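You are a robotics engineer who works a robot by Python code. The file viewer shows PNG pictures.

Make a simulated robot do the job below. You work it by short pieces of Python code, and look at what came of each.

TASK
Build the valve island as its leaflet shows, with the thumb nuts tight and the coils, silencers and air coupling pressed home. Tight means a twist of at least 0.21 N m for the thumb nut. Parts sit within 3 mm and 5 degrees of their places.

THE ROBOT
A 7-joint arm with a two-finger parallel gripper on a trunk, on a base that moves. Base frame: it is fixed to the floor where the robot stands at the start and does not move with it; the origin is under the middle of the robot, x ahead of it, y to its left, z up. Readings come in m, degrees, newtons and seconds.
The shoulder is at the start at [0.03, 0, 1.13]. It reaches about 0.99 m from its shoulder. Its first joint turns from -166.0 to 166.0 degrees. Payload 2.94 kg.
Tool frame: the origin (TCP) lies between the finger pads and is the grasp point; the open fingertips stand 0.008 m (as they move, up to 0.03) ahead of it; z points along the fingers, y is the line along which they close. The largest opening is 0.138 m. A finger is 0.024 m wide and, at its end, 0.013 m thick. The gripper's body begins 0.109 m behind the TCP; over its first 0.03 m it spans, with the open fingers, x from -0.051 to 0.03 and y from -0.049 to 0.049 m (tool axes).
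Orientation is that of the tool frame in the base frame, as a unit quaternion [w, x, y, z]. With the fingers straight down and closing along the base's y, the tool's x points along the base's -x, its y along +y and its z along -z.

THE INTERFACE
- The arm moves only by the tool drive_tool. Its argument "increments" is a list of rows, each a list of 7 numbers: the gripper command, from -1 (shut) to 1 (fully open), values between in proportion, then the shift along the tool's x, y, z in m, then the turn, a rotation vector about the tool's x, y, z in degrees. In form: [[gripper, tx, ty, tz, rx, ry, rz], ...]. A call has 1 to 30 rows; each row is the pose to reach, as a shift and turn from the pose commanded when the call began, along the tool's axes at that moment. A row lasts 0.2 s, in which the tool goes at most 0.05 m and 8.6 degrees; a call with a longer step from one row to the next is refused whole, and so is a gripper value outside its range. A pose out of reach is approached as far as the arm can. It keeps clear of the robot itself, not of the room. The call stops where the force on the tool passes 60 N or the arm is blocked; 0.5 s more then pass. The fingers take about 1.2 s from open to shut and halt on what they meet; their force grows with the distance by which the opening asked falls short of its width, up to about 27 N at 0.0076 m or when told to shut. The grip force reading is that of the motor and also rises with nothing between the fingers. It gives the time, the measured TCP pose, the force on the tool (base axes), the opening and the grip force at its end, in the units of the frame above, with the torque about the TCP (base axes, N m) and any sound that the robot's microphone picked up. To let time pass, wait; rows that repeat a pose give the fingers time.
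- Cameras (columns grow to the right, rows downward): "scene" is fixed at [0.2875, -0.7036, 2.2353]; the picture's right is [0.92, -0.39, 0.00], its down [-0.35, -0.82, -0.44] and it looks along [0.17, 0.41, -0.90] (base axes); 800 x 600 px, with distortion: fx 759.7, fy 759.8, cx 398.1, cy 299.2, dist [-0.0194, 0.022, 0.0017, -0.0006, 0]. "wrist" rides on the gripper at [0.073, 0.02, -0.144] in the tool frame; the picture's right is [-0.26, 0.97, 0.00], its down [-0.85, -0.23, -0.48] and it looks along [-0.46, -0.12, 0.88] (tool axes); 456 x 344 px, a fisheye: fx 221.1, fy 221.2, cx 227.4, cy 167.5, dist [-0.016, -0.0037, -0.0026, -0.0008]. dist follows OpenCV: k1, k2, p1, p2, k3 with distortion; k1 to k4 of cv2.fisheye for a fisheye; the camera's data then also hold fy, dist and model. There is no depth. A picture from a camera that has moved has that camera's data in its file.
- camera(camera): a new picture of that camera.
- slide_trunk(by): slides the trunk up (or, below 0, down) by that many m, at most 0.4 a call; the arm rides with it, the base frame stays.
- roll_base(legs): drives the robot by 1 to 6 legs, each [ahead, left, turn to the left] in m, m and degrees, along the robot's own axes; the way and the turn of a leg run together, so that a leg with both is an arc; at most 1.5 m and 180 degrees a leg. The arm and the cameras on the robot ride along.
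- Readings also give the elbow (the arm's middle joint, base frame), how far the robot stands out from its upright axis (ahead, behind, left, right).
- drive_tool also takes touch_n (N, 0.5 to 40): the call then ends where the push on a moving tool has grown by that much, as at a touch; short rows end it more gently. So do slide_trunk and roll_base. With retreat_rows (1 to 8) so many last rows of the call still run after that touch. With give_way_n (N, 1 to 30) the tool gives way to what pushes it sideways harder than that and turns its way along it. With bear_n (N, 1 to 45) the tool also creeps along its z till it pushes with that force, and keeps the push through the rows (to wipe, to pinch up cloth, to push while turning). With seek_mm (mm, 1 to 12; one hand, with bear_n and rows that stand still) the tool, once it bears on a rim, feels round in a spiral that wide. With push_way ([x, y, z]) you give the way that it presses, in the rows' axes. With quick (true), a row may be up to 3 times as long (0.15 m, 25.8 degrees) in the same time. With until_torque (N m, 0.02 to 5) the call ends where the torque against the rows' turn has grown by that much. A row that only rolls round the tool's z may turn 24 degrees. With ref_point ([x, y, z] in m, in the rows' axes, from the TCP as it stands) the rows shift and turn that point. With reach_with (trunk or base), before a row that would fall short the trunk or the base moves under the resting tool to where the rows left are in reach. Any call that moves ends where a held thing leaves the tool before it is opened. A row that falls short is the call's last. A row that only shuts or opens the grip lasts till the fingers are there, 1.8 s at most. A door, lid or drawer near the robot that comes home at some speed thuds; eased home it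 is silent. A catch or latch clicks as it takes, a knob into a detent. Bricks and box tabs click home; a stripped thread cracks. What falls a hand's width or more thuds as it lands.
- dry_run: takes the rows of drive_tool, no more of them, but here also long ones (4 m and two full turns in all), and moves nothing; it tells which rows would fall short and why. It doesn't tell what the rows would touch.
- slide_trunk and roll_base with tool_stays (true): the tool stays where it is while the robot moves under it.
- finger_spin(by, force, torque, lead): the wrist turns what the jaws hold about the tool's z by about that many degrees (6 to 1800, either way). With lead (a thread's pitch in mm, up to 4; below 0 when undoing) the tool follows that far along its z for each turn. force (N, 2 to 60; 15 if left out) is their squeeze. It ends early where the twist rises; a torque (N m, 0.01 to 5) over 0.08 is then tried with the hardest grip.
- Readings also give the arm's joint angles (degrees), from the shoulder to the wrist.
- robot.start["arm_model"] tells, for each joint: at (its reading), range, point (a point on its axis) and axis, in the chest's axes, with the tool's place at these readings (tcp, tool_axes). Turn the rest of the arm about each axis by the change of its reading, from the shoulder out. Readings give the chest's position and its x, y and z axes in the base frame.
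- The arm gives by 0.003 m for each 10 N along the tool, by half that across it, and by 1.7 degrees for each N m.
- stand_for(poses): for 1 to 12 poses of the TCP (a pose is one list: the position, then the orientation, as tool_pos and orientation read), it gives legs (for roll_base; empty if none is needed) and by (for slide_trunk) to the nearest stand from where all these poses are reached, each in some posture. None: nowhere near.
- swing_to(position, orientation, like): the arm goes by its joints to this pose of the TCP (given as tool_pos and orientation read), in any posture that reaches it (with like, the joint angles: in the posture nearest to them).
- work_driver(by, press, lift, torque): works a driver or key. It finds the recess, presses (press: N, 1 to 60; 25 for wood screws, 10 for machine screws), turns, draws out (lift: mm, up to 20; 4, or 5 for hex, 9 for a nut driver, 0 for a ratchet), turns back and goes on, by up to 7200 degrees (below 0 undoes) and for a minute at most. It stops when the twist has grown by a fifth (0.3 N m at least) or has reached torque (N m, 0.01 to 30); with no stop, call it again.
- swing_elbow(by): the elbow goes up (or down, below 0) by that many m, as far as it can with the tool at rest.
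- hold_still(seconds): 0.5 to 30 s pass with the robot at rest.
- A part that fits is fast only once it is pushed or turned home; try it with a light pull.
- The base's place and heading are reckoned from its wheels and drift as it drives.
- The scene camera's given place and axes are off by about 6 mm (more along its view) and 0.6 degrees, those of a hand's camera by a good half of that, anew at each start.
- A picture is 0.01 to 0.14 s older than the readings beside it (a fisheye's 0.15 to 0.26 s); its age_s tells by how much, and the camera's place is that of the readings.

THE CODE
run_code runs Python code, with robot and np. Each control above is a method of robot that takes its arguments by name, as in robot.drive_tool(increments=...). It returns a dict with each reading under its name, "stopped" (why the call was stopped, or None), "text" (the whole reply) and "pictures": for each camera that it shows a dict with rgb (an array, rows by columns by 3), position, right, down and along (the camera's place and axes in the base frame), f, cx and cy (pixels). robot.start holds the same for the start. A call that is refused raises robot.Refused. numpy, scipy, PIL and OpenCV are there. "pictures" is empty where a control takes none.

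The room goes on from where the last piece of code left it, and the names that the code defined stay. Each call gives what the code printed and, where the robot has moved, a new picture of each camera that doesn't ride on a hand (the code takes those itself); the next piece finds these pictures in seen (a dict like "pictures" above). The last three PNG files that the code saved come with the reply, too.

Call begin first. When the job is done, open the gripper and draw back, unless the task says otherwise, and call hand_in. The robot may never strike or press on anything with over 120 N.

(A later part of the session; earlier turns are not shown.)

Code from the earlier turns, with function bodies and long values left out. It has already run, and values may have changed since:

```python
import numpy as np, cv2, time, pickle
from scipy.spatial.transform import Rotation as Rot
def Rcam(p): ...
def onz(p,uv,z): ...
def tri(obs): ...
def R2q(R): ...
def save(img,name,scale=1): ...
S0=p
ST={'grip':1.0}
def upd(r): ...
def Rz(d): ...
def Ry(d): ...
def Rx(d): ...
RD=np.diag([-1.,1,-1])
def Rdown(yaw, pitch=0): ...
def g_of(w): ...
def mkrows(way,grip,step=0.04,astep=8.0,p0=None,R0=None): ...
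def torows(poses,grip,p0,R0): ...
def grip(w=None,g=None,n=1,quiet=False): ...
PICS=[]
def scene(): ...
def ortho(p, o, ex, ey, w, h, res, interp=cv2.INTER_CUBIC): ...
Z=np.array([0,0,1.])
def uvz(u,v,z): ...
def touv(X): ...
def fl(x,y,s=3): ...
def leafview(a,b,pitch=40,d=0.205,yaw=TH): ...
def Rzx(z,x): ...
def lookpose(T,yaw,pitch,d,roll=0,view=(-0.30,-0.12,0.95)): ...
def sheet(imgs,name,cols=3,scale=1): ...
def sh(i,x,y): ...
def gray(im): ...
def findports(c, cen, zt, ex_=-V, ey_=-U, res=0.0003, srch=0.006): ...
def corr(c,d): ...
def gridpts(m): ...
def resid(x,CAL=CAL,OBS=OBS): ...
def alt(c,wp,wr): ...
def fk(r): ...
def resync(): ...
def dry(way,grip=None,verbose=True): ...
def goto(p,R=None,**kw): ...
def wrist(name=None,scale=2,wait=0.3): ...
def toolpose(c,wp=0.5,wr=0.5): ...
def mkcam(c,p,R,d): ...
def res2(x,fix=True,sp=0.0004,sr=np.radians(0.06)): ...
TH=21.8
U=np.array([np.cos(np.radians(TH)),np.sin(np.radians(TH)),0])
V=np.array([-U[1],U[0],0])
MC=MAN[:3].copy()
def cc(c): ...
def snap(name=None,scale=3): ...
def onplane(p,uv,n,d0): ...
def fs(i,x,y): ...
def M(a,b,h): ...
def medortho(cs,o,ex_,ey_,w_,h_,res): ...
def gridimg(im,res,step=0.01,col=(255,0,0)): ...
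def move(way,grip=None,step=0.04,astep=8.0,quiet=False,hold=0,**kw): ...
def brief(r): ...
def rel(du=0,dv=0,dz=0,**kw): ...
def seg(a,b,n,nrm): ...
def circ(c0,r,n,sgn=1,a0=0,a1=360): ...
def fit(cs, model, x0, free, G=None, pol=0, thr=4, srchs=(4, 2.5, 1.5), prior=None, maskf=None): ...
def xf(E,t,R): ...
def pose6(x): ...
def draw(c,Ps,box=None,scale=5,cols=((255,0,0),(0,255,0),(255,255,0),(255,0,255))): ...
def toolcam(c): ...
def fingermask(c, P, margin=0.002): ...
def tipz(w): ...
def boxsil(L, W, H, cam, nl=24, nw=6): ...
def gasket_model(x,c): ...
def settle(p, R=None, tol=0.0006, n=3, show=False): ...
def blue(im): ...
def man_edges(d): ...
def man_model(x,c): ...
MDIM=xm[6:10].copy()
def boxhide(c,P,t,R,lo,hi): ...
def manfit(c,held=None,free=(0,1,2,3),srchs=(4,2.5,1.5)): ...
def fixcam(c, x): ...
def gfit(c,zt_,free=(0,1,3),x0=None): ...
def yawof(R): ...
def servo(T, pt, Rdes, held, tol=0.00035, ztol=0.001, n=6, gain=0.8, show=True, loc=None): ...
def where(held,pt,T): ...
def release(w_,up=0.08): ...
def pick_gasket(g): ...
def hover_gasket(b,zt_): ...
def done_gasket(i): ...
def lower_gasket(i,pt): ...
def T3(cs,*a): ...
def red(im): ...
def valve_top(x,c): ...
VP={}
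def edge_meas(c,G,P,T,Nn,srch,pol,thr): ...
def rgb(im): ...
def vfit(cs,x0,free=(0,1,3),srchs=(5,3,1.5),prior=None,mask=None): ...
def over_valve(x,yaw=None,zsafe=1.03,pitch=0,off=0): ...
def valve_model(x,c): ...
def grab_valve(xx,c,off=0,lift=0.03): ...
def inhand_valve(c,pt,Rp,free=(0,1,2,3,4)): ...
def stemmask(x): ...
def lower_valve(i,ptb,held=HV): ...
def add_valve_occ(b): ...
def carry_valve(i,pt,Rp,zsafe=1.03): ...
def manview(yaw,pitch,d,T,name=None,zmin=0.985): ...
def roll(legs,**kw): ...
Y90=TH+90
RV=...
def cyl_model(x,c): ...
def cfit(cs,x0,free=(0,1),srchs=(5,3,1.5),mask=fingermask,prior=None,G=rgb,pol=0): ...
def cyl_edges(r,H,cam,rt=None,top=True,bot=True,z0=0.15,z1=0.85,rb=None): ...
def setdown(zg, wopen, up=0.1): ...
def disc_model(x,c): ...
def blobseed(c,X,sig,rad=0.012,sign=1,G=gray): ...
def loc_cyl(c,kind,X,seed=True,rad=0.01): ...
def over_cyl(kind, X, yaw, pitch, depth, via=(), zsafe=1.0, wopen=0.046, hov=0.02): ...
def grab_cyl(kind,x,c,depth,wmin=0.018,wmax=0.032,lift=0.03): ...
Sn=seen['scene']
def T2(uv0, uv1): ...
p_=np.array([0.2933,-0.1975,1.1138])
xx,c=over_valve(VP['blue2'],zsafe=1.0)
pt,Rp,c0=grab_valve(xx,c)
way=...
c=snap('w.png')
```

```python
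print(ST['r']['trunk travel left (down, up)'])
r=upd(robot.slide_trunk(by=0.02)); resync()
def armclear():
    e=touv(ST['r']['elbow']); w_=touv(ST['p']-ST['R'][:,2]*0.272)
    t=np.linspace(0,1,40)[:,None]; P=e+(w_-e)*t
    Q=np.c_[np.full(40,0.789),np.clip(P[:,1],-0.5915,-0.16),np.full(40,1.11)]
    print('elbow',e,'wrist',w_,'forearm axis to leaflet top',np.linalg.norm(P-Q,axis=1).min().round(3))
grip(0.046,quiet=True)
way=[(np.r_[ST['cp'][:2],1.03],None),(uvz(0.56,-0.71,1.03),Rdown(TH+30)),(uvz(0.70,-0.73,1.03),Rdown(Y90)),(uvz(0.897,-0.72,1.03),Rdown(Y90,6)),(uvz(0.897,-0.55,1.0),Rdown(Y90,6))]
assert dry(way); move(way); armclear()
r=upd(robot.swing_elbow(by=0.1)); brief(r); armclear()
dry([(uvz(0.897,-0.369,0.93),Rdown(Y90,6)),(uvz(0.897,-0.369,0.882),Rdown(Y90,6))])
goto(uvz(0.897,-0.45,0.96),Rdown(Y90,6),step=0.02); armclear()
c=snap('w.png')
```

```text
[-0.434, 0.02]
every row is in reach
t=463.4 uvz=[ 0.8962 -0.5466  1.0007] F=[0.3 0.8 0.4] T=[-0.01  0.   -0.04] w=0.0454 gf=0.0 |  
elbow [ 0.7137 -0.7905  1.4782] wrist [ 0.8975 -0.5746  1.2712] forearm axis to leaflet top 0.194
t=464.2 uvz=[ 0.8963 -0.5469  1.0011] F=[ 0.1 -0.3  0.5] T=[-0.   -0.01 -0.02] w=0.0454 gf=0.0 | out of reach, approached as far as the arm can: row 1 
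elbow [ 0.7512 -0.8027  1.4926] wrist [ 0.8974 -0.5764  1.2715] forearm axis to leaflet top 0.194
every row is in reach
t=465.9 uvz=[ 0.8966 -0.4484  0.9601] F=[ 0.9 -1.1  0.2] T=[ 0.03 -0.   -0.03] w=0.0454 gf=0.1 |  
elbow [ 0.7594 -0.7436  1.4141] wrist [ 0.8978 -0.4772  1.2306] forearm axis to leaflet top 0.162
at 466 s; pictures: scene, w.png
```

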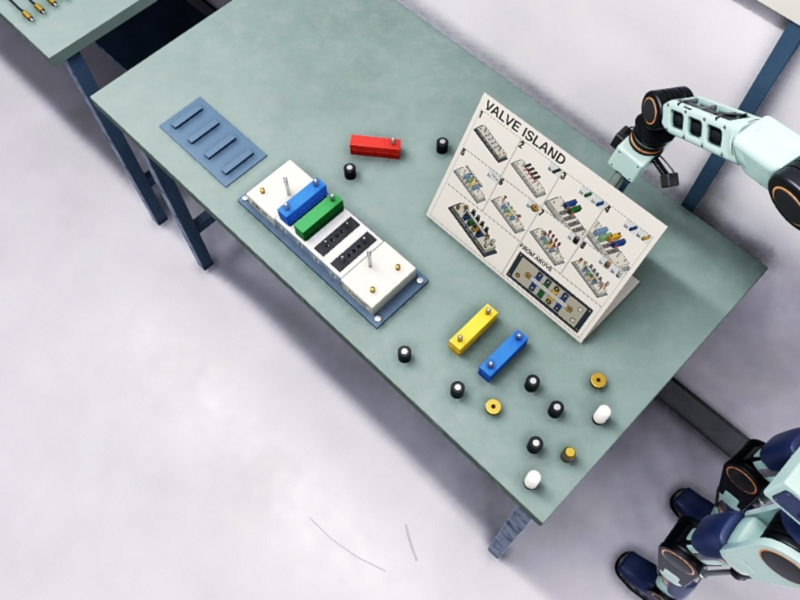

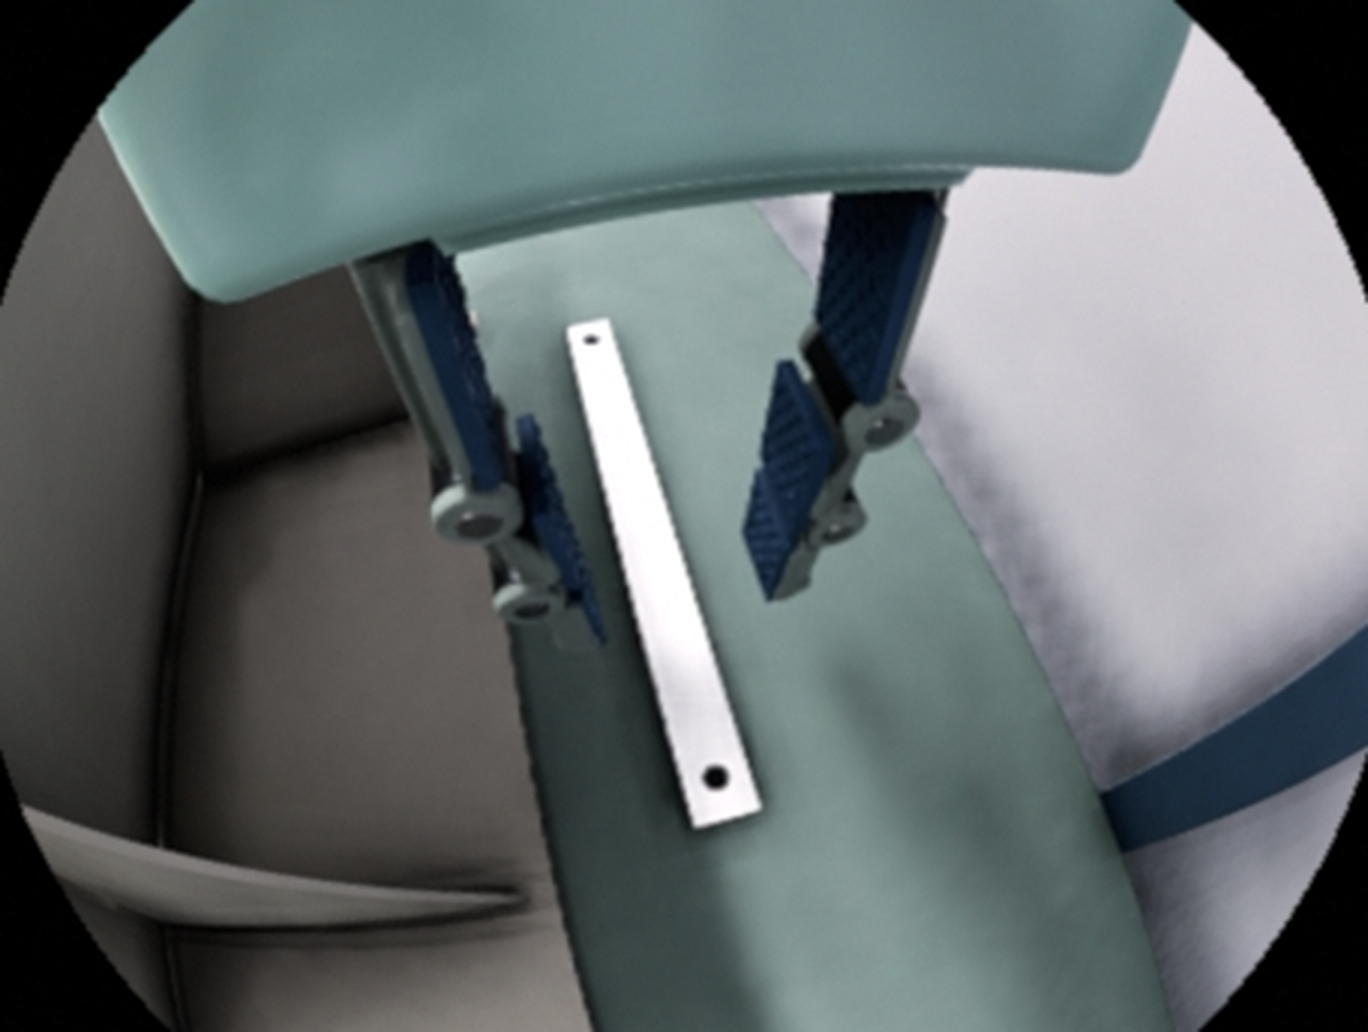

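```python
def bar_model(x,c):
    t,R=pose6(x)
    E=[boxsil(x[6],x[7],0,np.zeros(3),nl=40,nw=6)]
    for a in (-1,1): E.append(circ([a*x[9],0,0],x[8],14,-1))
    return xf(np.vstack(E),t,R)
def barfit(cs,x0,free=(0,1,3),srchs=(4,2,1.3),prior=None,mask=None):
    return fit(cs,bar_model,x0,free,pol=-1,thr=6,maskf=mask or (lambda c,P:fingermask(c,P,0.001)),srchs=srchs,prior=prior)
BV=[c]+RV[2:]+[PICS[-5] if False else RV[1]]
xb,info=barfit(BV,np.r_[uvz(0.8967,-0.3664,0.859),Y90,0,0,0.276,0.026,0.005,0.122],(0,1,2,3,6,7,8,9)); print(touv(xb[:3]),xb[3]-TH,xb[6:],info['n'],info['mad'])
R=Rdown(xb[3],6); G=np.r_[xb[:2],0.8535]; p=G-R[:,2]*0.03+Z*0.025
goto(p+Z*0.02,R,step=0.02,quiet=True,touch_n=10); goto(p,R,step=0.02,touch_n=10); armclear()
c=snap(); BV.append(c)
xb,info=barfit(BV,xb,(0,1,2,3,6,7,8,9)); print(touv(xb[:3]),xb[3]-TH,xb[6:],info['n'],info['mad'])
x1,info=barfit(c,xb); print('in tool',c['Rt'].T@(x1[:3]-c['P'])*1000,x1[3]-yawof(c['Rt']))
save(draw(c,[bar_model(x1,c)],scale=4),'o0.png')
```

```text
[ 0.8968 -0.3621  0.8578] 89.8237579421143 [0.2793 0.0251 0.0042 0.1232] 308 0.12484540700421129
t=471.7 uvz=[ 0.897  -0.3625  0.9085] F=[ 0.2 -0.4  0.5] T=[ 0.02  0.02 -0.02] w=0.0454 gf=0.0 |  
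elbow [ 0.7845 -0.7023  1.2971] wrist [ 0.898  -0.3921  1.1789] forearm axis to leaflet top 0.126
[ 0.8965 -0.3632  0.8584] 89.84542409960179 [0.2774 0.0248 0.0041 0.1225] 414 0.1713299751210379
in tool [ 6.7648 -0.0401 50.1562] -0.4715676430112268
at 472 s; pictures: scene, o0.png
```

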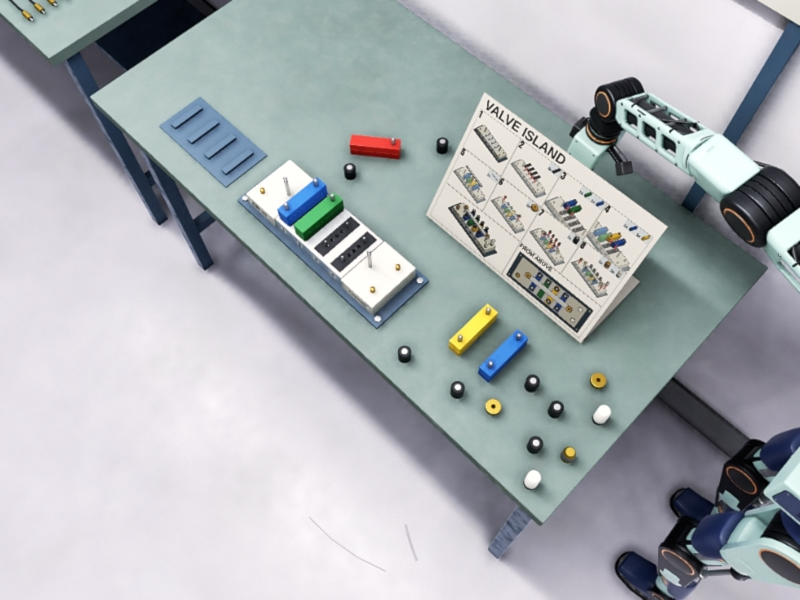

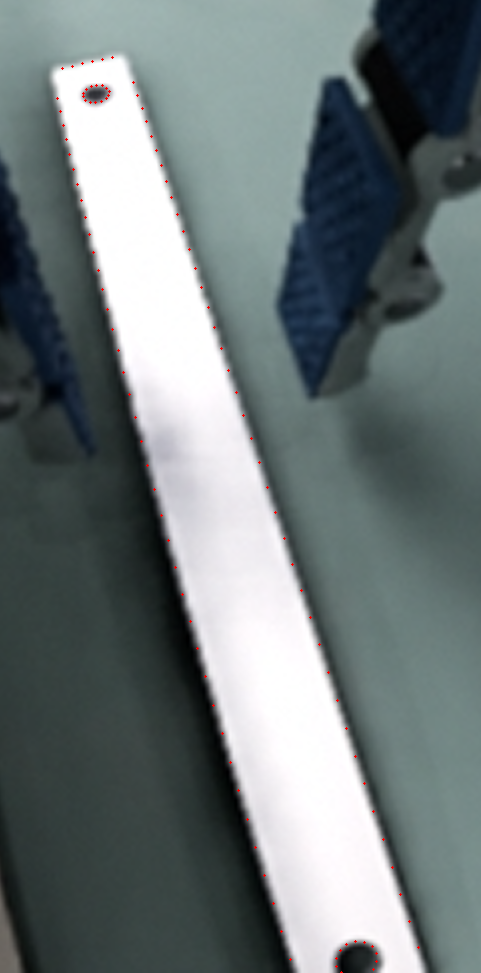

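```python
d=x1[:3]-c['P']-c['Rt'][:,2]*0.026
goto(ST['cp']+d*[1,1,0.4],Rz(-0.4)@ST['cR'],step=0.005,quiet=True)
r=rel(dz=-0.025,step=0.001,touch_n=3); armclear()
rel(dz=0.001,quiet=True)
r=grip(0.010)
c0=snap(); x0,info=barfit(c0,x1); print('in tool',c0['Rt'].T@(x0[:3]-c0['P'])*1000,x0[3]-yawof(c0['Rt']))
r=rel(dz=0.025,step=0.004)
c1=snap('w.png'); print(ST['r']['mean force'],ST['r']['wrist_torque'])
Rp=c0['Rt'].T@pose6(x0)[1]; pt=c0['Rt'].T@(x0[:3]-c0['P'])
e=Rot.from_matrix(c1['Rt']@Rp).as_euler('ZYX',degrees=True)
x2,info=barfit(c1,np.r_[c1['P']+c1['Rt']@pt,e,x0[6:]],(0,1,3,4)); print('in tool',c1['Rt'].T@(x2[:3]-c1['P'])*1000,x2[3:6],e,info['mad'])
```

```text
t=478.1 uvz=[ 0.8962 -0.3676  0.8806] F=[-0.8 -0.4  0.5] T=[-0.04 -0.01 -0.01] w=0.0454 gf=0.1 | stopped in row 22: TOUCH 
elbow [ 0.7834 -0.699   1.285 ] wrist [ 0.8971 -0.3971  1.151 ] forearm axis to leaflet top 0.109
t=479.3 uvz=[ 0.8958 -0.3657  0.8827] F=[ 0.3  0.4 -0.4] T=[-0.04  0.01 -0.01] w=0.0241 gf=27.1 | mean force: [0.0, 0.24, -0.13] 
in tool [ 0.0974 -0.2509 24.0652] 0.04093403253622796
t=481.6 uvz=[ 0.8959 -0.366   0.9075] F=[ 0.  -0.4 -1.8] T=[-0.   -0.01  0.01] w=0.0241 gf=26.7 |  
[-0.24, -0.34, -1.8] [0.0, 0.03, 0.02]
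in tool [ 0.3444 -0.2597 24.0385] [111.7427  -0.4714  -0.0007] [111.703    0.0432  -0.0007] 0.08591560627401526
at 482 s; pictures: scene, w.png
```

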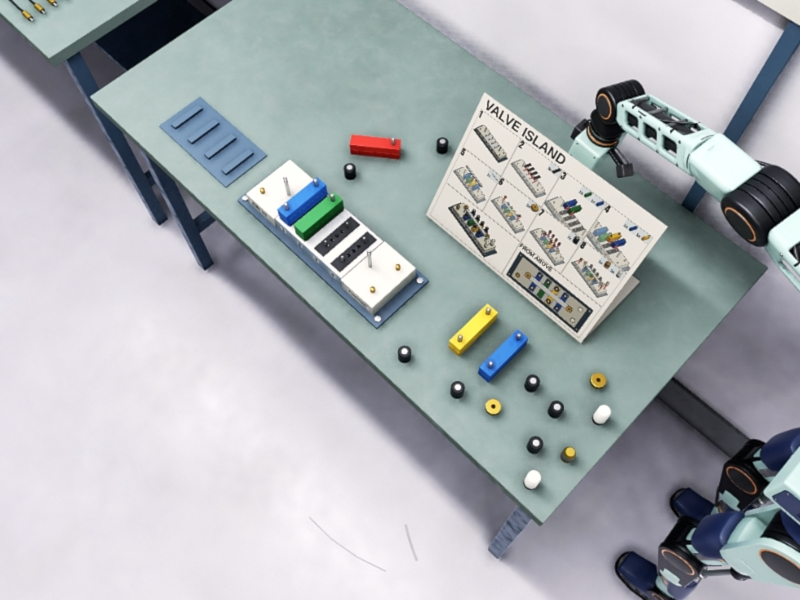

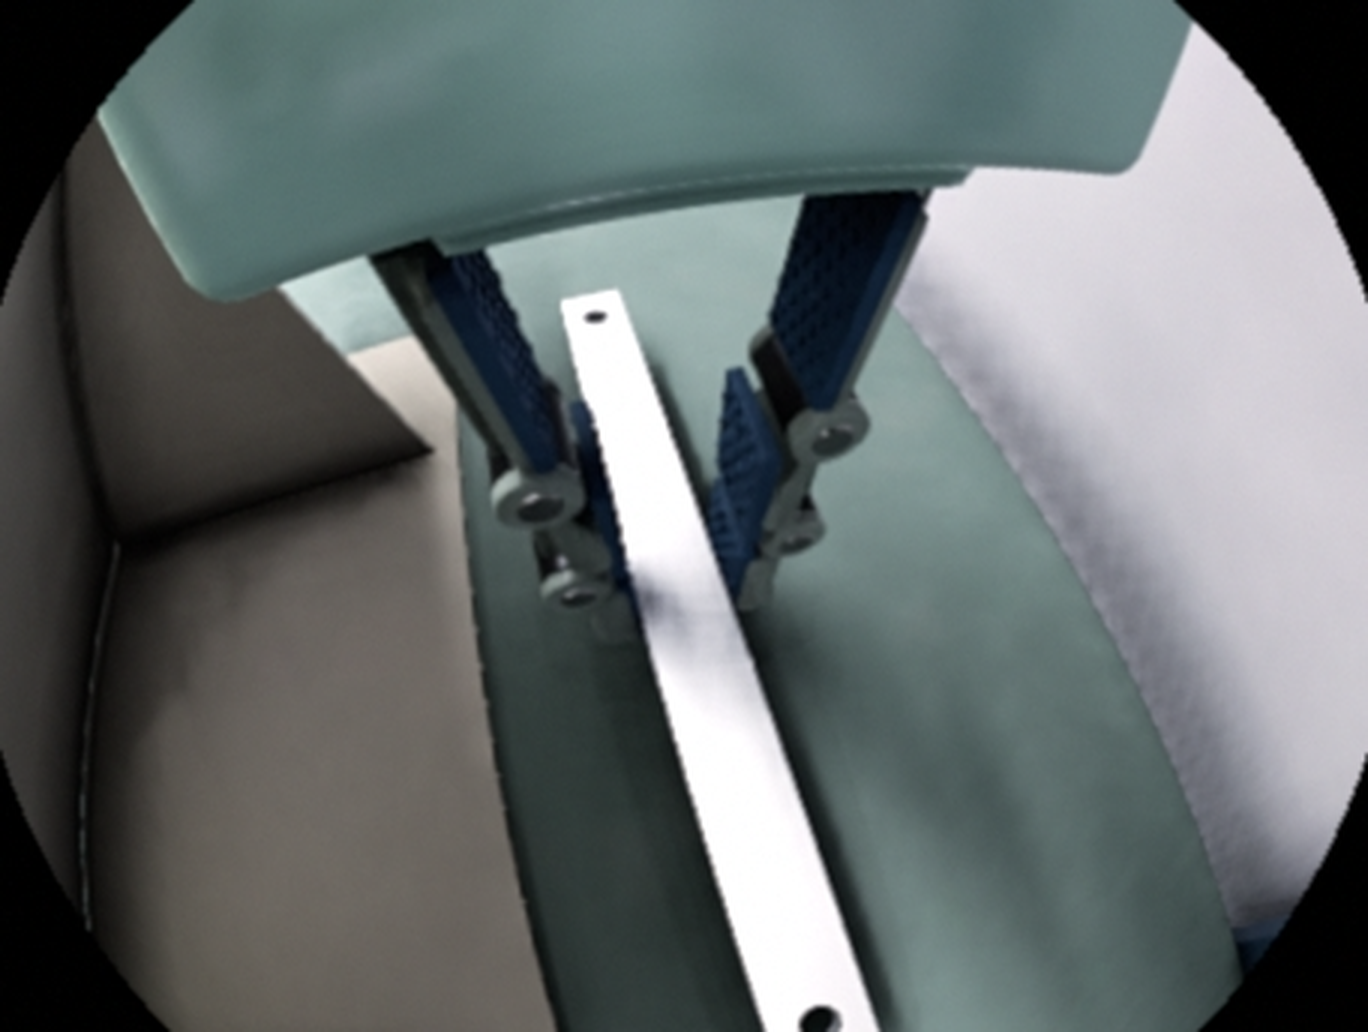

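```python
zg=c0['P'][2]
way=[(uvz(0.897,-0.42,0.97),None),(uvz(0.897,-0.52,1.21),None),(uvz(0.60,-0.52,1.21),None),(uvz(0.595,-0.45,1.03),None),(uvz(0.595,-0.38,0.95),None),(uvz(0.595,-0.38,0.92),None)]
assert dry(way); move(way,step=0.025); armclear()
c=snap('w.png')
x2,info=barfit(c,np.r_[c['P']+c['Rt']@pt,Rot.from_matrix(c['Rt']@Rp).as_euler('ZYX',degrees=True),x0[6:]],(0,1,3,4)); print('in tool',c['Rt'].T@(x2[:3]-c['P'])*1000,x2[3:6],info['mad'])
```

```text
every row is in reach
t=491.4 uvz=[ 0.5956 -0.3804  0.9195] F=[-0.6 -0.3 -2. ] T=[-0.04  0.01 -0.01] w=0.0241 gf=27.0 |  
elbow [ 0.6246 -0.7236  1.3436] wrist [ 0.5965 -0.4099  1.1899] forearm axis to leaflet top 0.208
in tool [ 1.0409 -0.1478 23.9638] [112.0621  -2.4788   0.0048] 0.09547347234709443
at 492 s; pictures: scene, w.png
```

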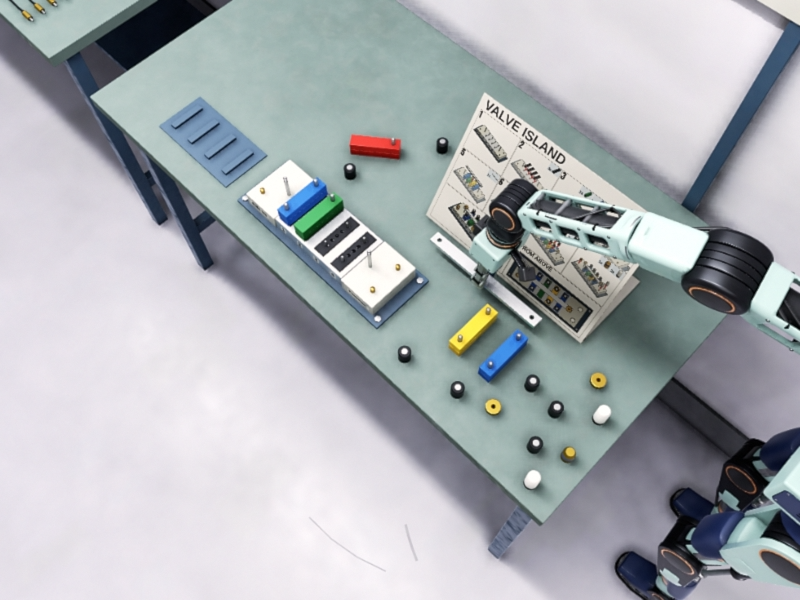

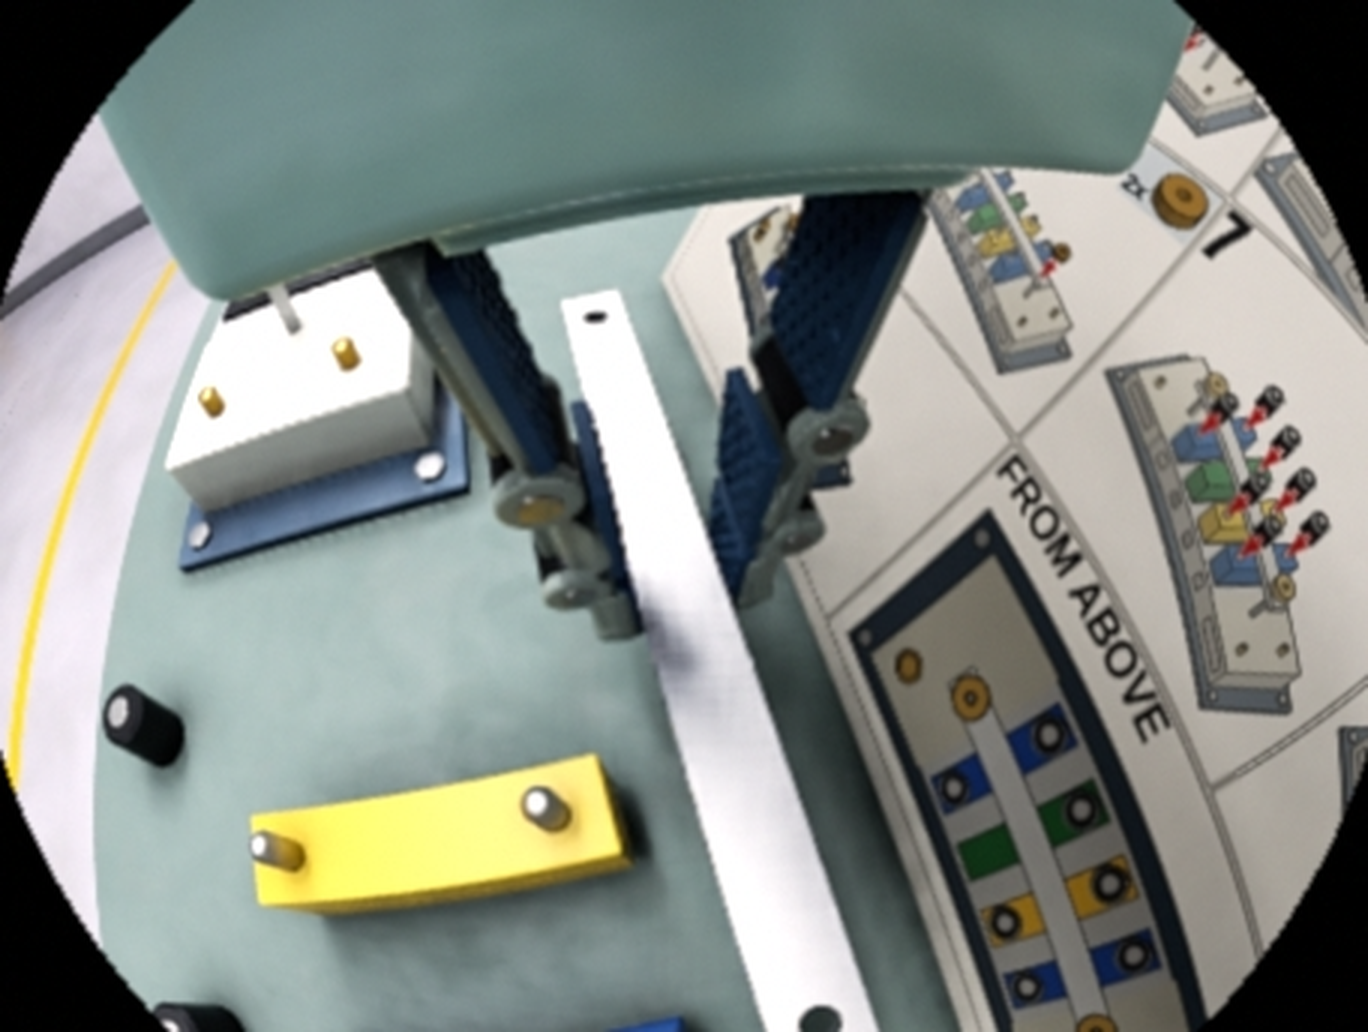

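```python
setdown(zg,0.034,0.10)
c=snap('w.png')
way=[(uvz(0.58,-0.45,1.12),Rdown(Y90)),(uvz(0.62,-0.72,1.2),Rdown(Y90)),(uvz(0.73,-0.73,1.22),Rdown(Y90))]
assert dry(way); move(way)
r=upd(robot.swing_elbow(by=0.2)); print(r['stands out'],touv(r['elbow']))
r=roll([[-0.10,0,0]])
r=roll([[0,0.76,0]])
```

```text
t=497.5 uvz=[ 0.5931 -0.3768  0.8813] F=[-0.1  0.2  0.6] T=[0.04 0.06 0.01] w=0.0241 gf=26.6 | stopped in row 17: TOUCH 
dz at touch -1.0796139769222446
every row is in reach
t=504.1 uvz=[ 0.7341 -0.731   1.2214] F=[-0.6  0.4 -0.1] T=[-0.04 -0.02  0.02] w=0.0337 gf=0.2 |  
[0.406, 0.283, 0.283, 0.283] [ 0.7548 -1.0668  1.5911]
t=505.9 uvz=[ 0.7332 -0.8319  1.2218] F=[ 0.1 -0.   0.1] T=[0.04 0.01 0.02] w=0.0337 gf=0.1 |  
base uv [ 0.7303 -1.1885] heading-TH 88.8 out [0.405, 0.283, 0.283, 0.283]
t=512.9 uvz=[-0.0407 -0.824   1.2217] F=[-0.9  0.2  0.5] T=[ 0.04 -0.01  0.  ] w=0.0337 gf=0.1 |  
base uv [-0.0338 -1.1789] heading-TH 90.5 out [0.406, 0.283, 0.283, 0.283]
at 513 s; pictures: scene, w.png
```

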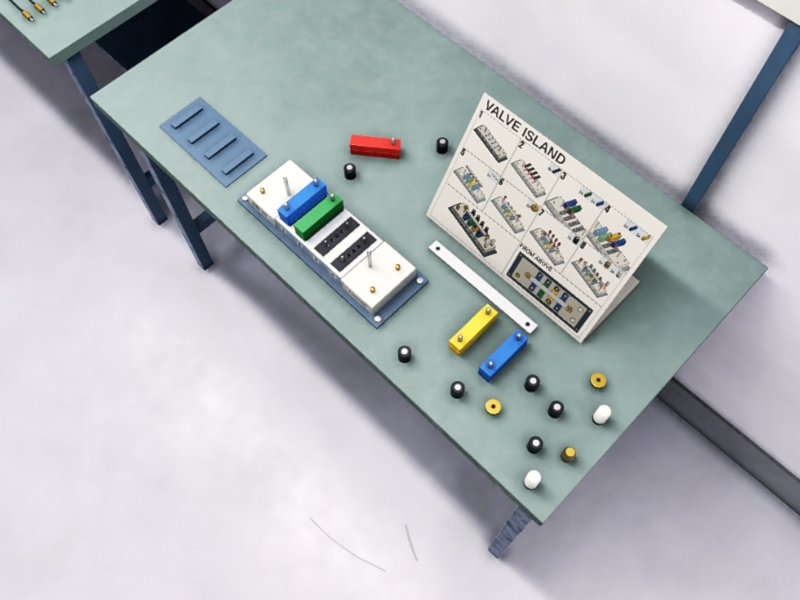

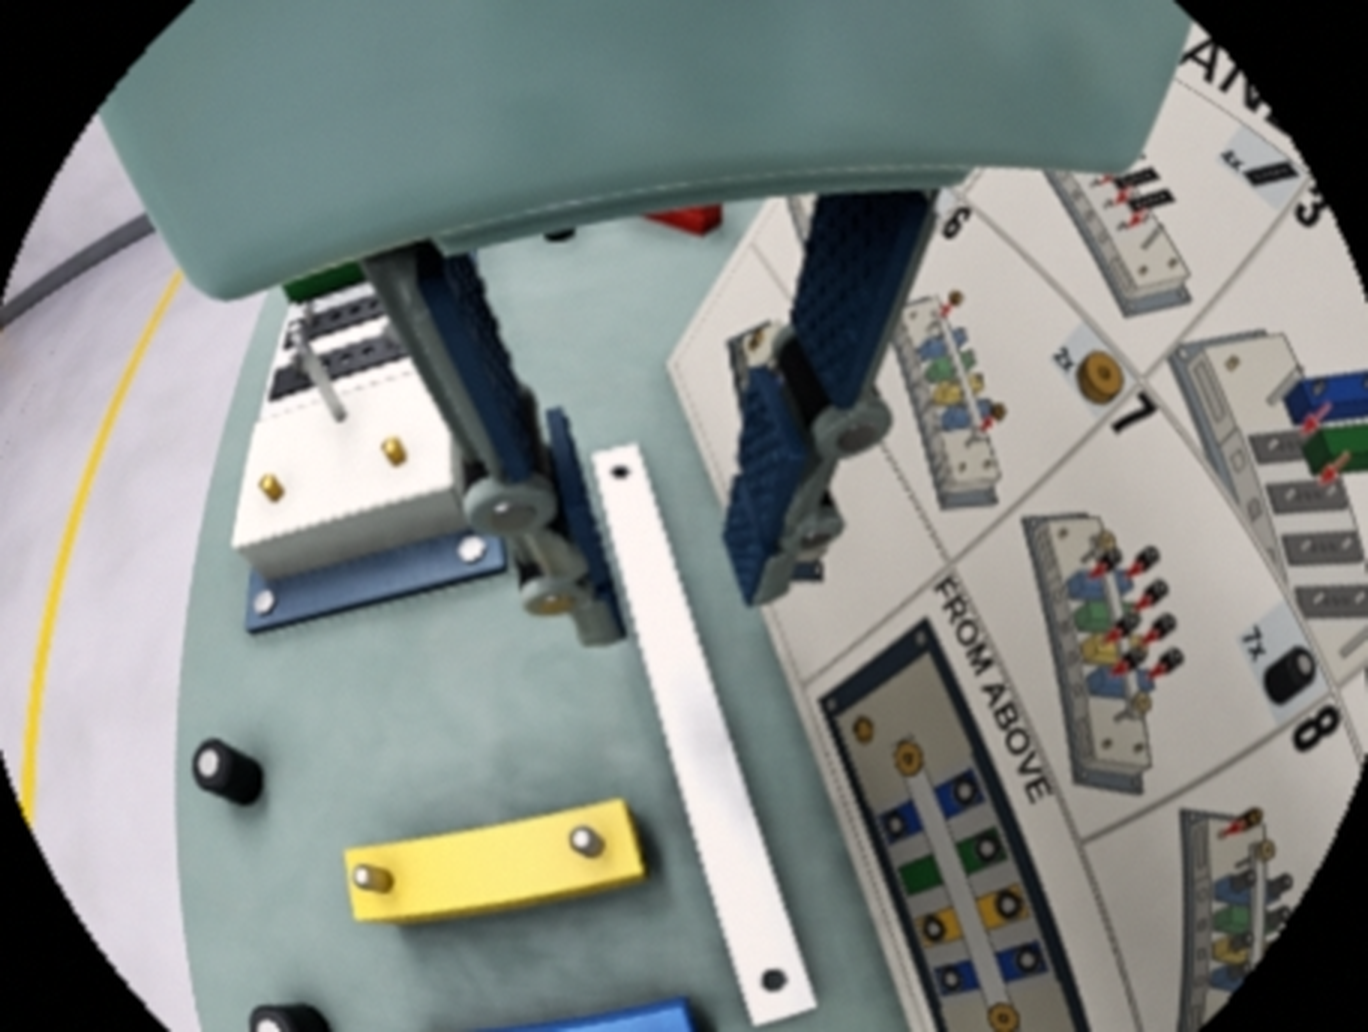

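```python
r=roll([[0,0,-90.5]])
b=r['robot x, y, heading']; print(b)
r=roll([[0,0.90,-(b[2]-TH)]])
r=upd(robot.slide_trunk(by=-0.05)); resync()
grip(g=1,quiet=True)
c=snap('w.png')
```

```text
t=517.0 uvz=[ 0.3196 -1.1661  1.2223] F=[ 0.1 -0.5 -0.8] T=[ 0.02 -0.02 -0.02] w=0.0337 gf=0.2 |  
base uv [-0.0345 -1.1807] heading-TH 1.8000000000000007 out [0.406, 0.283, 0.283, 0.283]
[0.4064, -1.1091, 23.6]
t=525.1 uvz=[ 0.3072 -0.2842  1.223 ] F=[-0.1  0.5  0.2] T=[-0.05  0.02  0.02] w=0.0337 gf=0.0 |  
base uv [-0.0443 -0.2896] heading-TH 0.09999999999999787 out [0.406, 0.283, 0.283, 0.283]
at 528 s; pictures: scene, w.png
```

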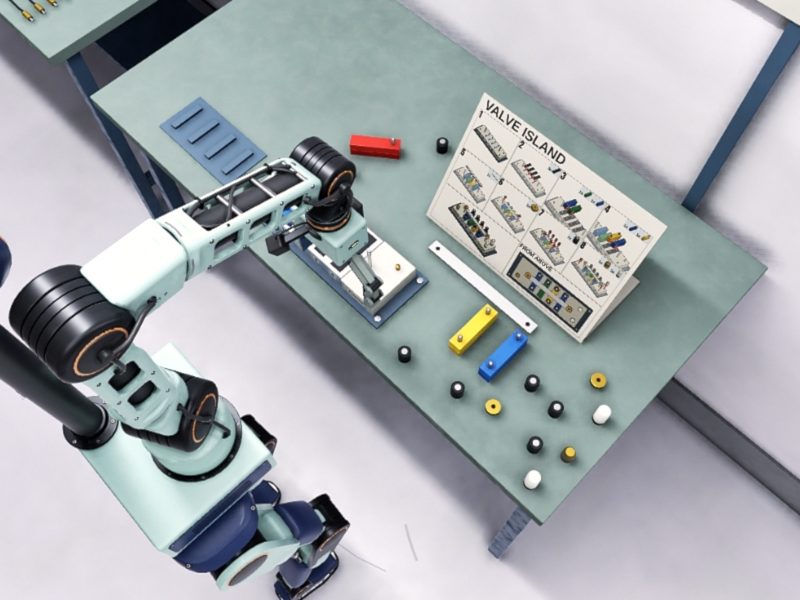

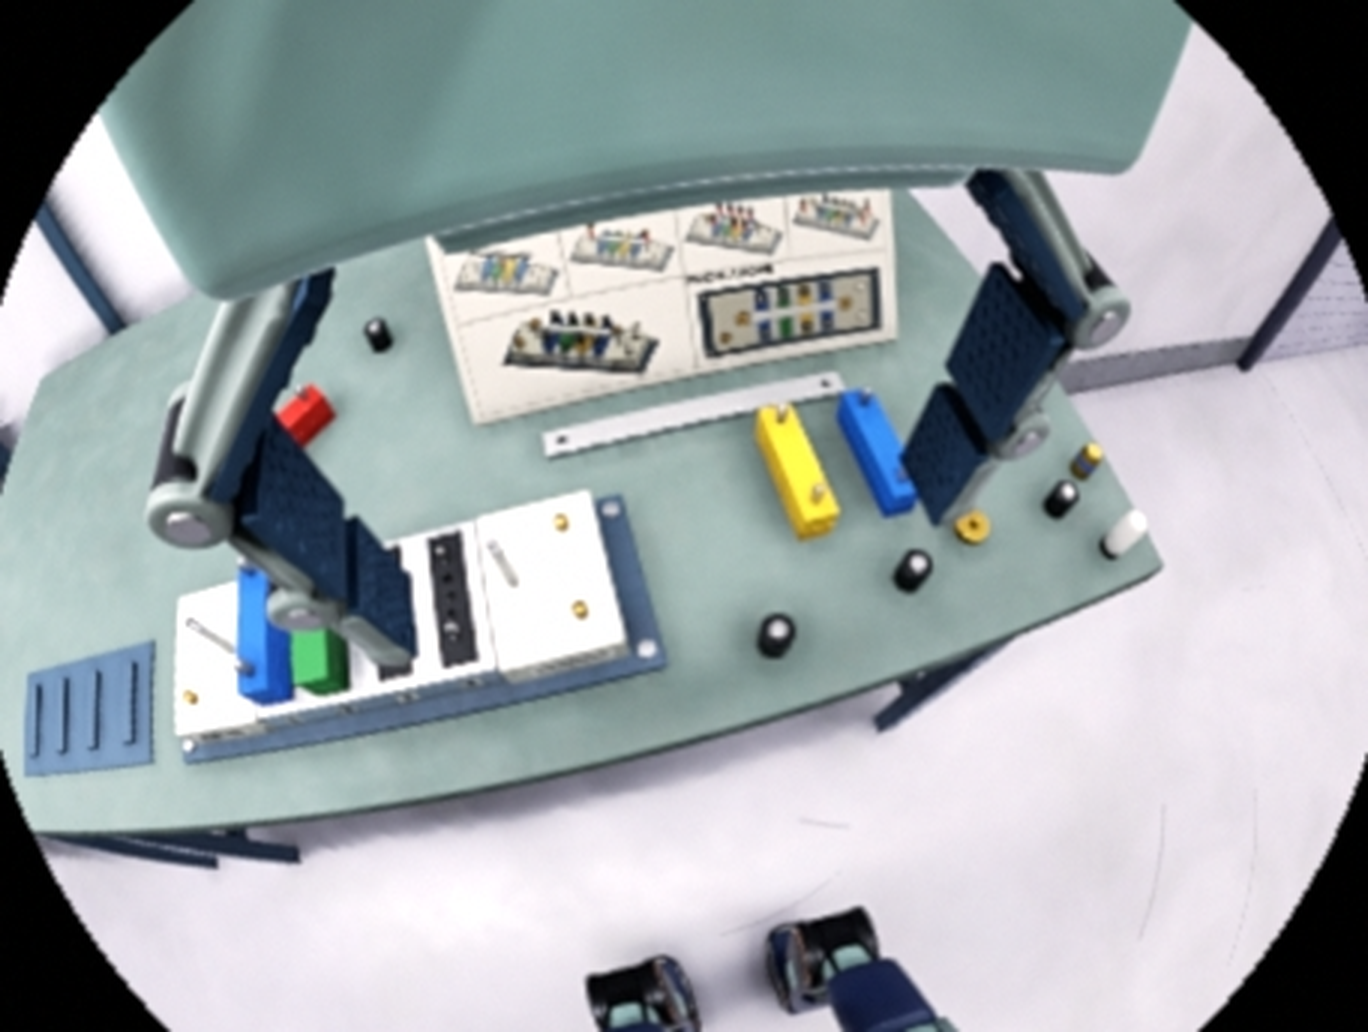

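```python
ed=touv(onz(c,[fl(600,760),fl(1160,566),fl(300,812)],0.8505)); print('edge',ed)
cn=onz(c,[fl(627,645),fl(588,490),fl(175,737)],MC[2]); print(touv(cn))
bu=touv(np.r_[ST['r']['robot x, y, heading'][:2],0])[0]
r=roll([[ed[:,0].min()-0.283-0.03-bu,0,0]],touch_n=15)
MC_old=MC.copy(); TH_old=TH
d=cn[2]-cn[0]; yaw=np.degrees(np.arctan2(d[1],d[0]))-90; print(yaw)
MC=np.r_[((cn[1]+cn[2])/2)[:2],MC[2]]; print(touv(MC))
tp,R=lookpose(M(0,0,0.02),TH,5,0.30); way=[(tp,R)]; assert dry(way); move(way)
c=snap('w.png')
x,info=fit(c,man_model,np.r_[MC,yaw,0,0,MDIM],(0,1,3),pol=-1,thr=6,maskf=fingermask,srchs=(8,5,2.5,1.5)); print(touv(x[:3]-MC)*1000,x[3],info['n'],info['mad'])
save(draw(c,[man_model(x,c)],scale=4),'o0.png')
```

```text
edge [[ 0.3144 -0.2259  0.8505]
 [ 0.3297 -0.7557  0.8505]
 [ 0.3103  0.0189  0.8505]]
[[ 0.379  -0.2636  0.8951]
 [ 0.5051 -0.2598  0.8951]
 [ 0.3711  0.1162  0.8951]]
t=529.6 uvz=[ 0.3479 -0.2832  1.1708] F=[-0.2 -1.   0.8] T=[ 0.01 -0.03  0.  ] w=0.138 gf=0.2 |  
base uv [-0.0042 -0.2838] heading-TH 0.0 out [0.405, 0.283, 0.283, 0.283]
22.992083138482002
[ 0.4381 -0.0718  0.8951]
every row is in reach
t=531.5 uvz=[ 0.4132 -0.0547  1.051 ] F=[-0.5  0.4  1.1] T=[0.04 0.01 0.05] w=0.138 gf=0.0 |  
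[-0.7415 -0.3782  0.    ] 23.140466716788058 106 0.09587995778154407
at 532 s; pictures: scene, w.png, o0.png
```

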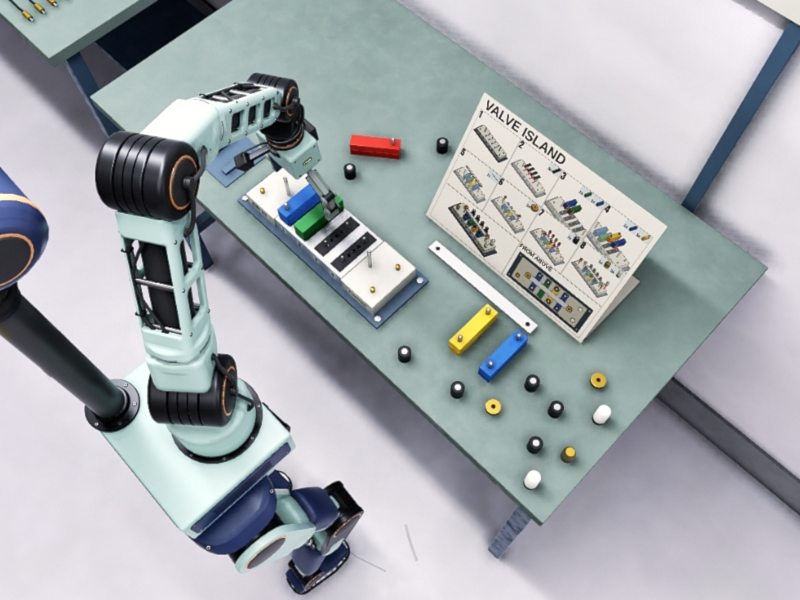

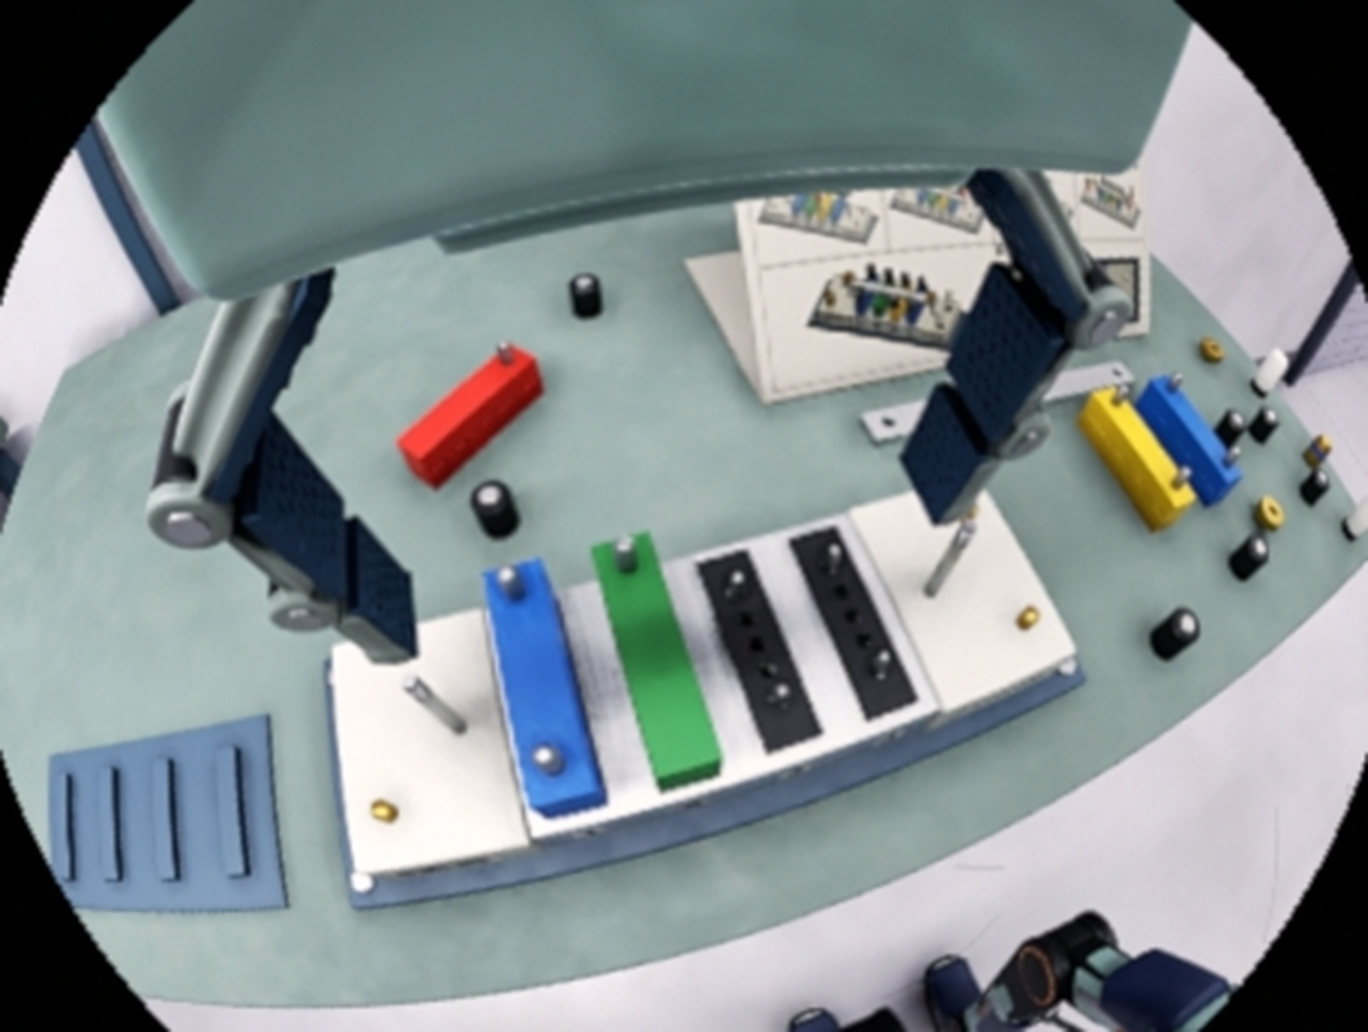

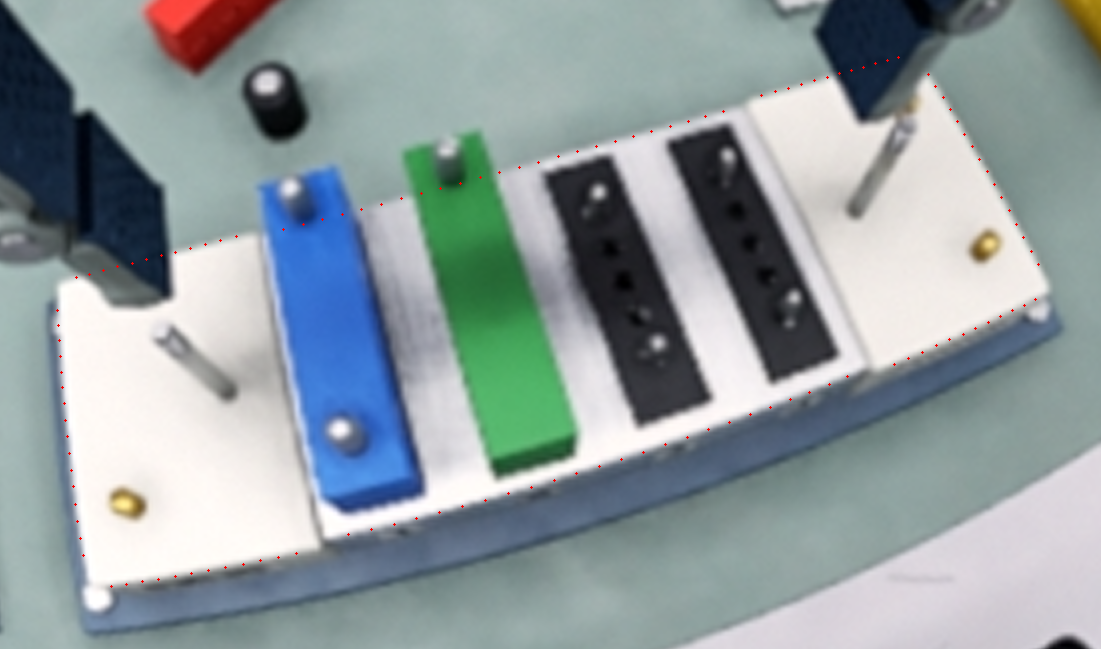

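```python
def setframe(mc,th):
    global MC,TH,U,V,Y90
    MC=np.array(mc,float); TH=float(th); U=np.array([np.cos(np.radians(TH)),np.sin(np.radians(TH)),0]); V=np.array([-U[1],U[0],0]); Y90=TH+90
setframe(x[:3],x[3]); print(touv(MC))
CM0=c
print('coilA',touv(onz(c,[fl(489,495)],.8826)),'coilB',touv(onz(c,[fl(584,283)],.8826)),'red',touv(onz(c,[fl(397,440),fl(417,466),fl(540,370)],.8857)),'leaf',touv(onz(c,[fl(765,403),fl(685,260)],.852)))
SV=[]
for T,yaw,pitch,d in [(uvz(0.47,-0.52,0.87),TH,0,0.33),(uvz(0.47,-0.60,0.87),TH-40,15,0.30)]:
    tp,R=lookpose(T,yaw,pitch,d); way=[(tp,R)]
    if dry(way): move(way); SV.append(snap(f'w{len(SV)}.png'))
```

```text
[ 0.4356 -0.0824  0.8951]
coilA [[0.5767 0.0066 0.8826]] coilB [[ 0.7632 -0.0883  0.8826]] red [[ 0.6402  0.0633  0.8857]
 [ 0.6124  0.0499  0.8857]
 [ 0.6694 -0.0401  0.8857]] leaf [[ 0.6219 -0.1867  0.852 ]
 [ 0.8112 -0.1854  0.852 ]]
every row is in reach
t=534.7 uvz=[ 0.4427 -0.4997  1.0413] F=[ 0.4 -0.3 -0.3] T=[-0.03 -0.02 -0.02] w=0.138 gf=0.1 |  
every row is in reach
t=536.9 uvz=[ 0.4391 -0.5541  1.0014] F=[-0.2  0.8  0.3] T=[-0.03 -0.03  0.  ] w=0.138 gf=0.1 |
at 537 s; pictures: scene, w0.png, w1.png
```

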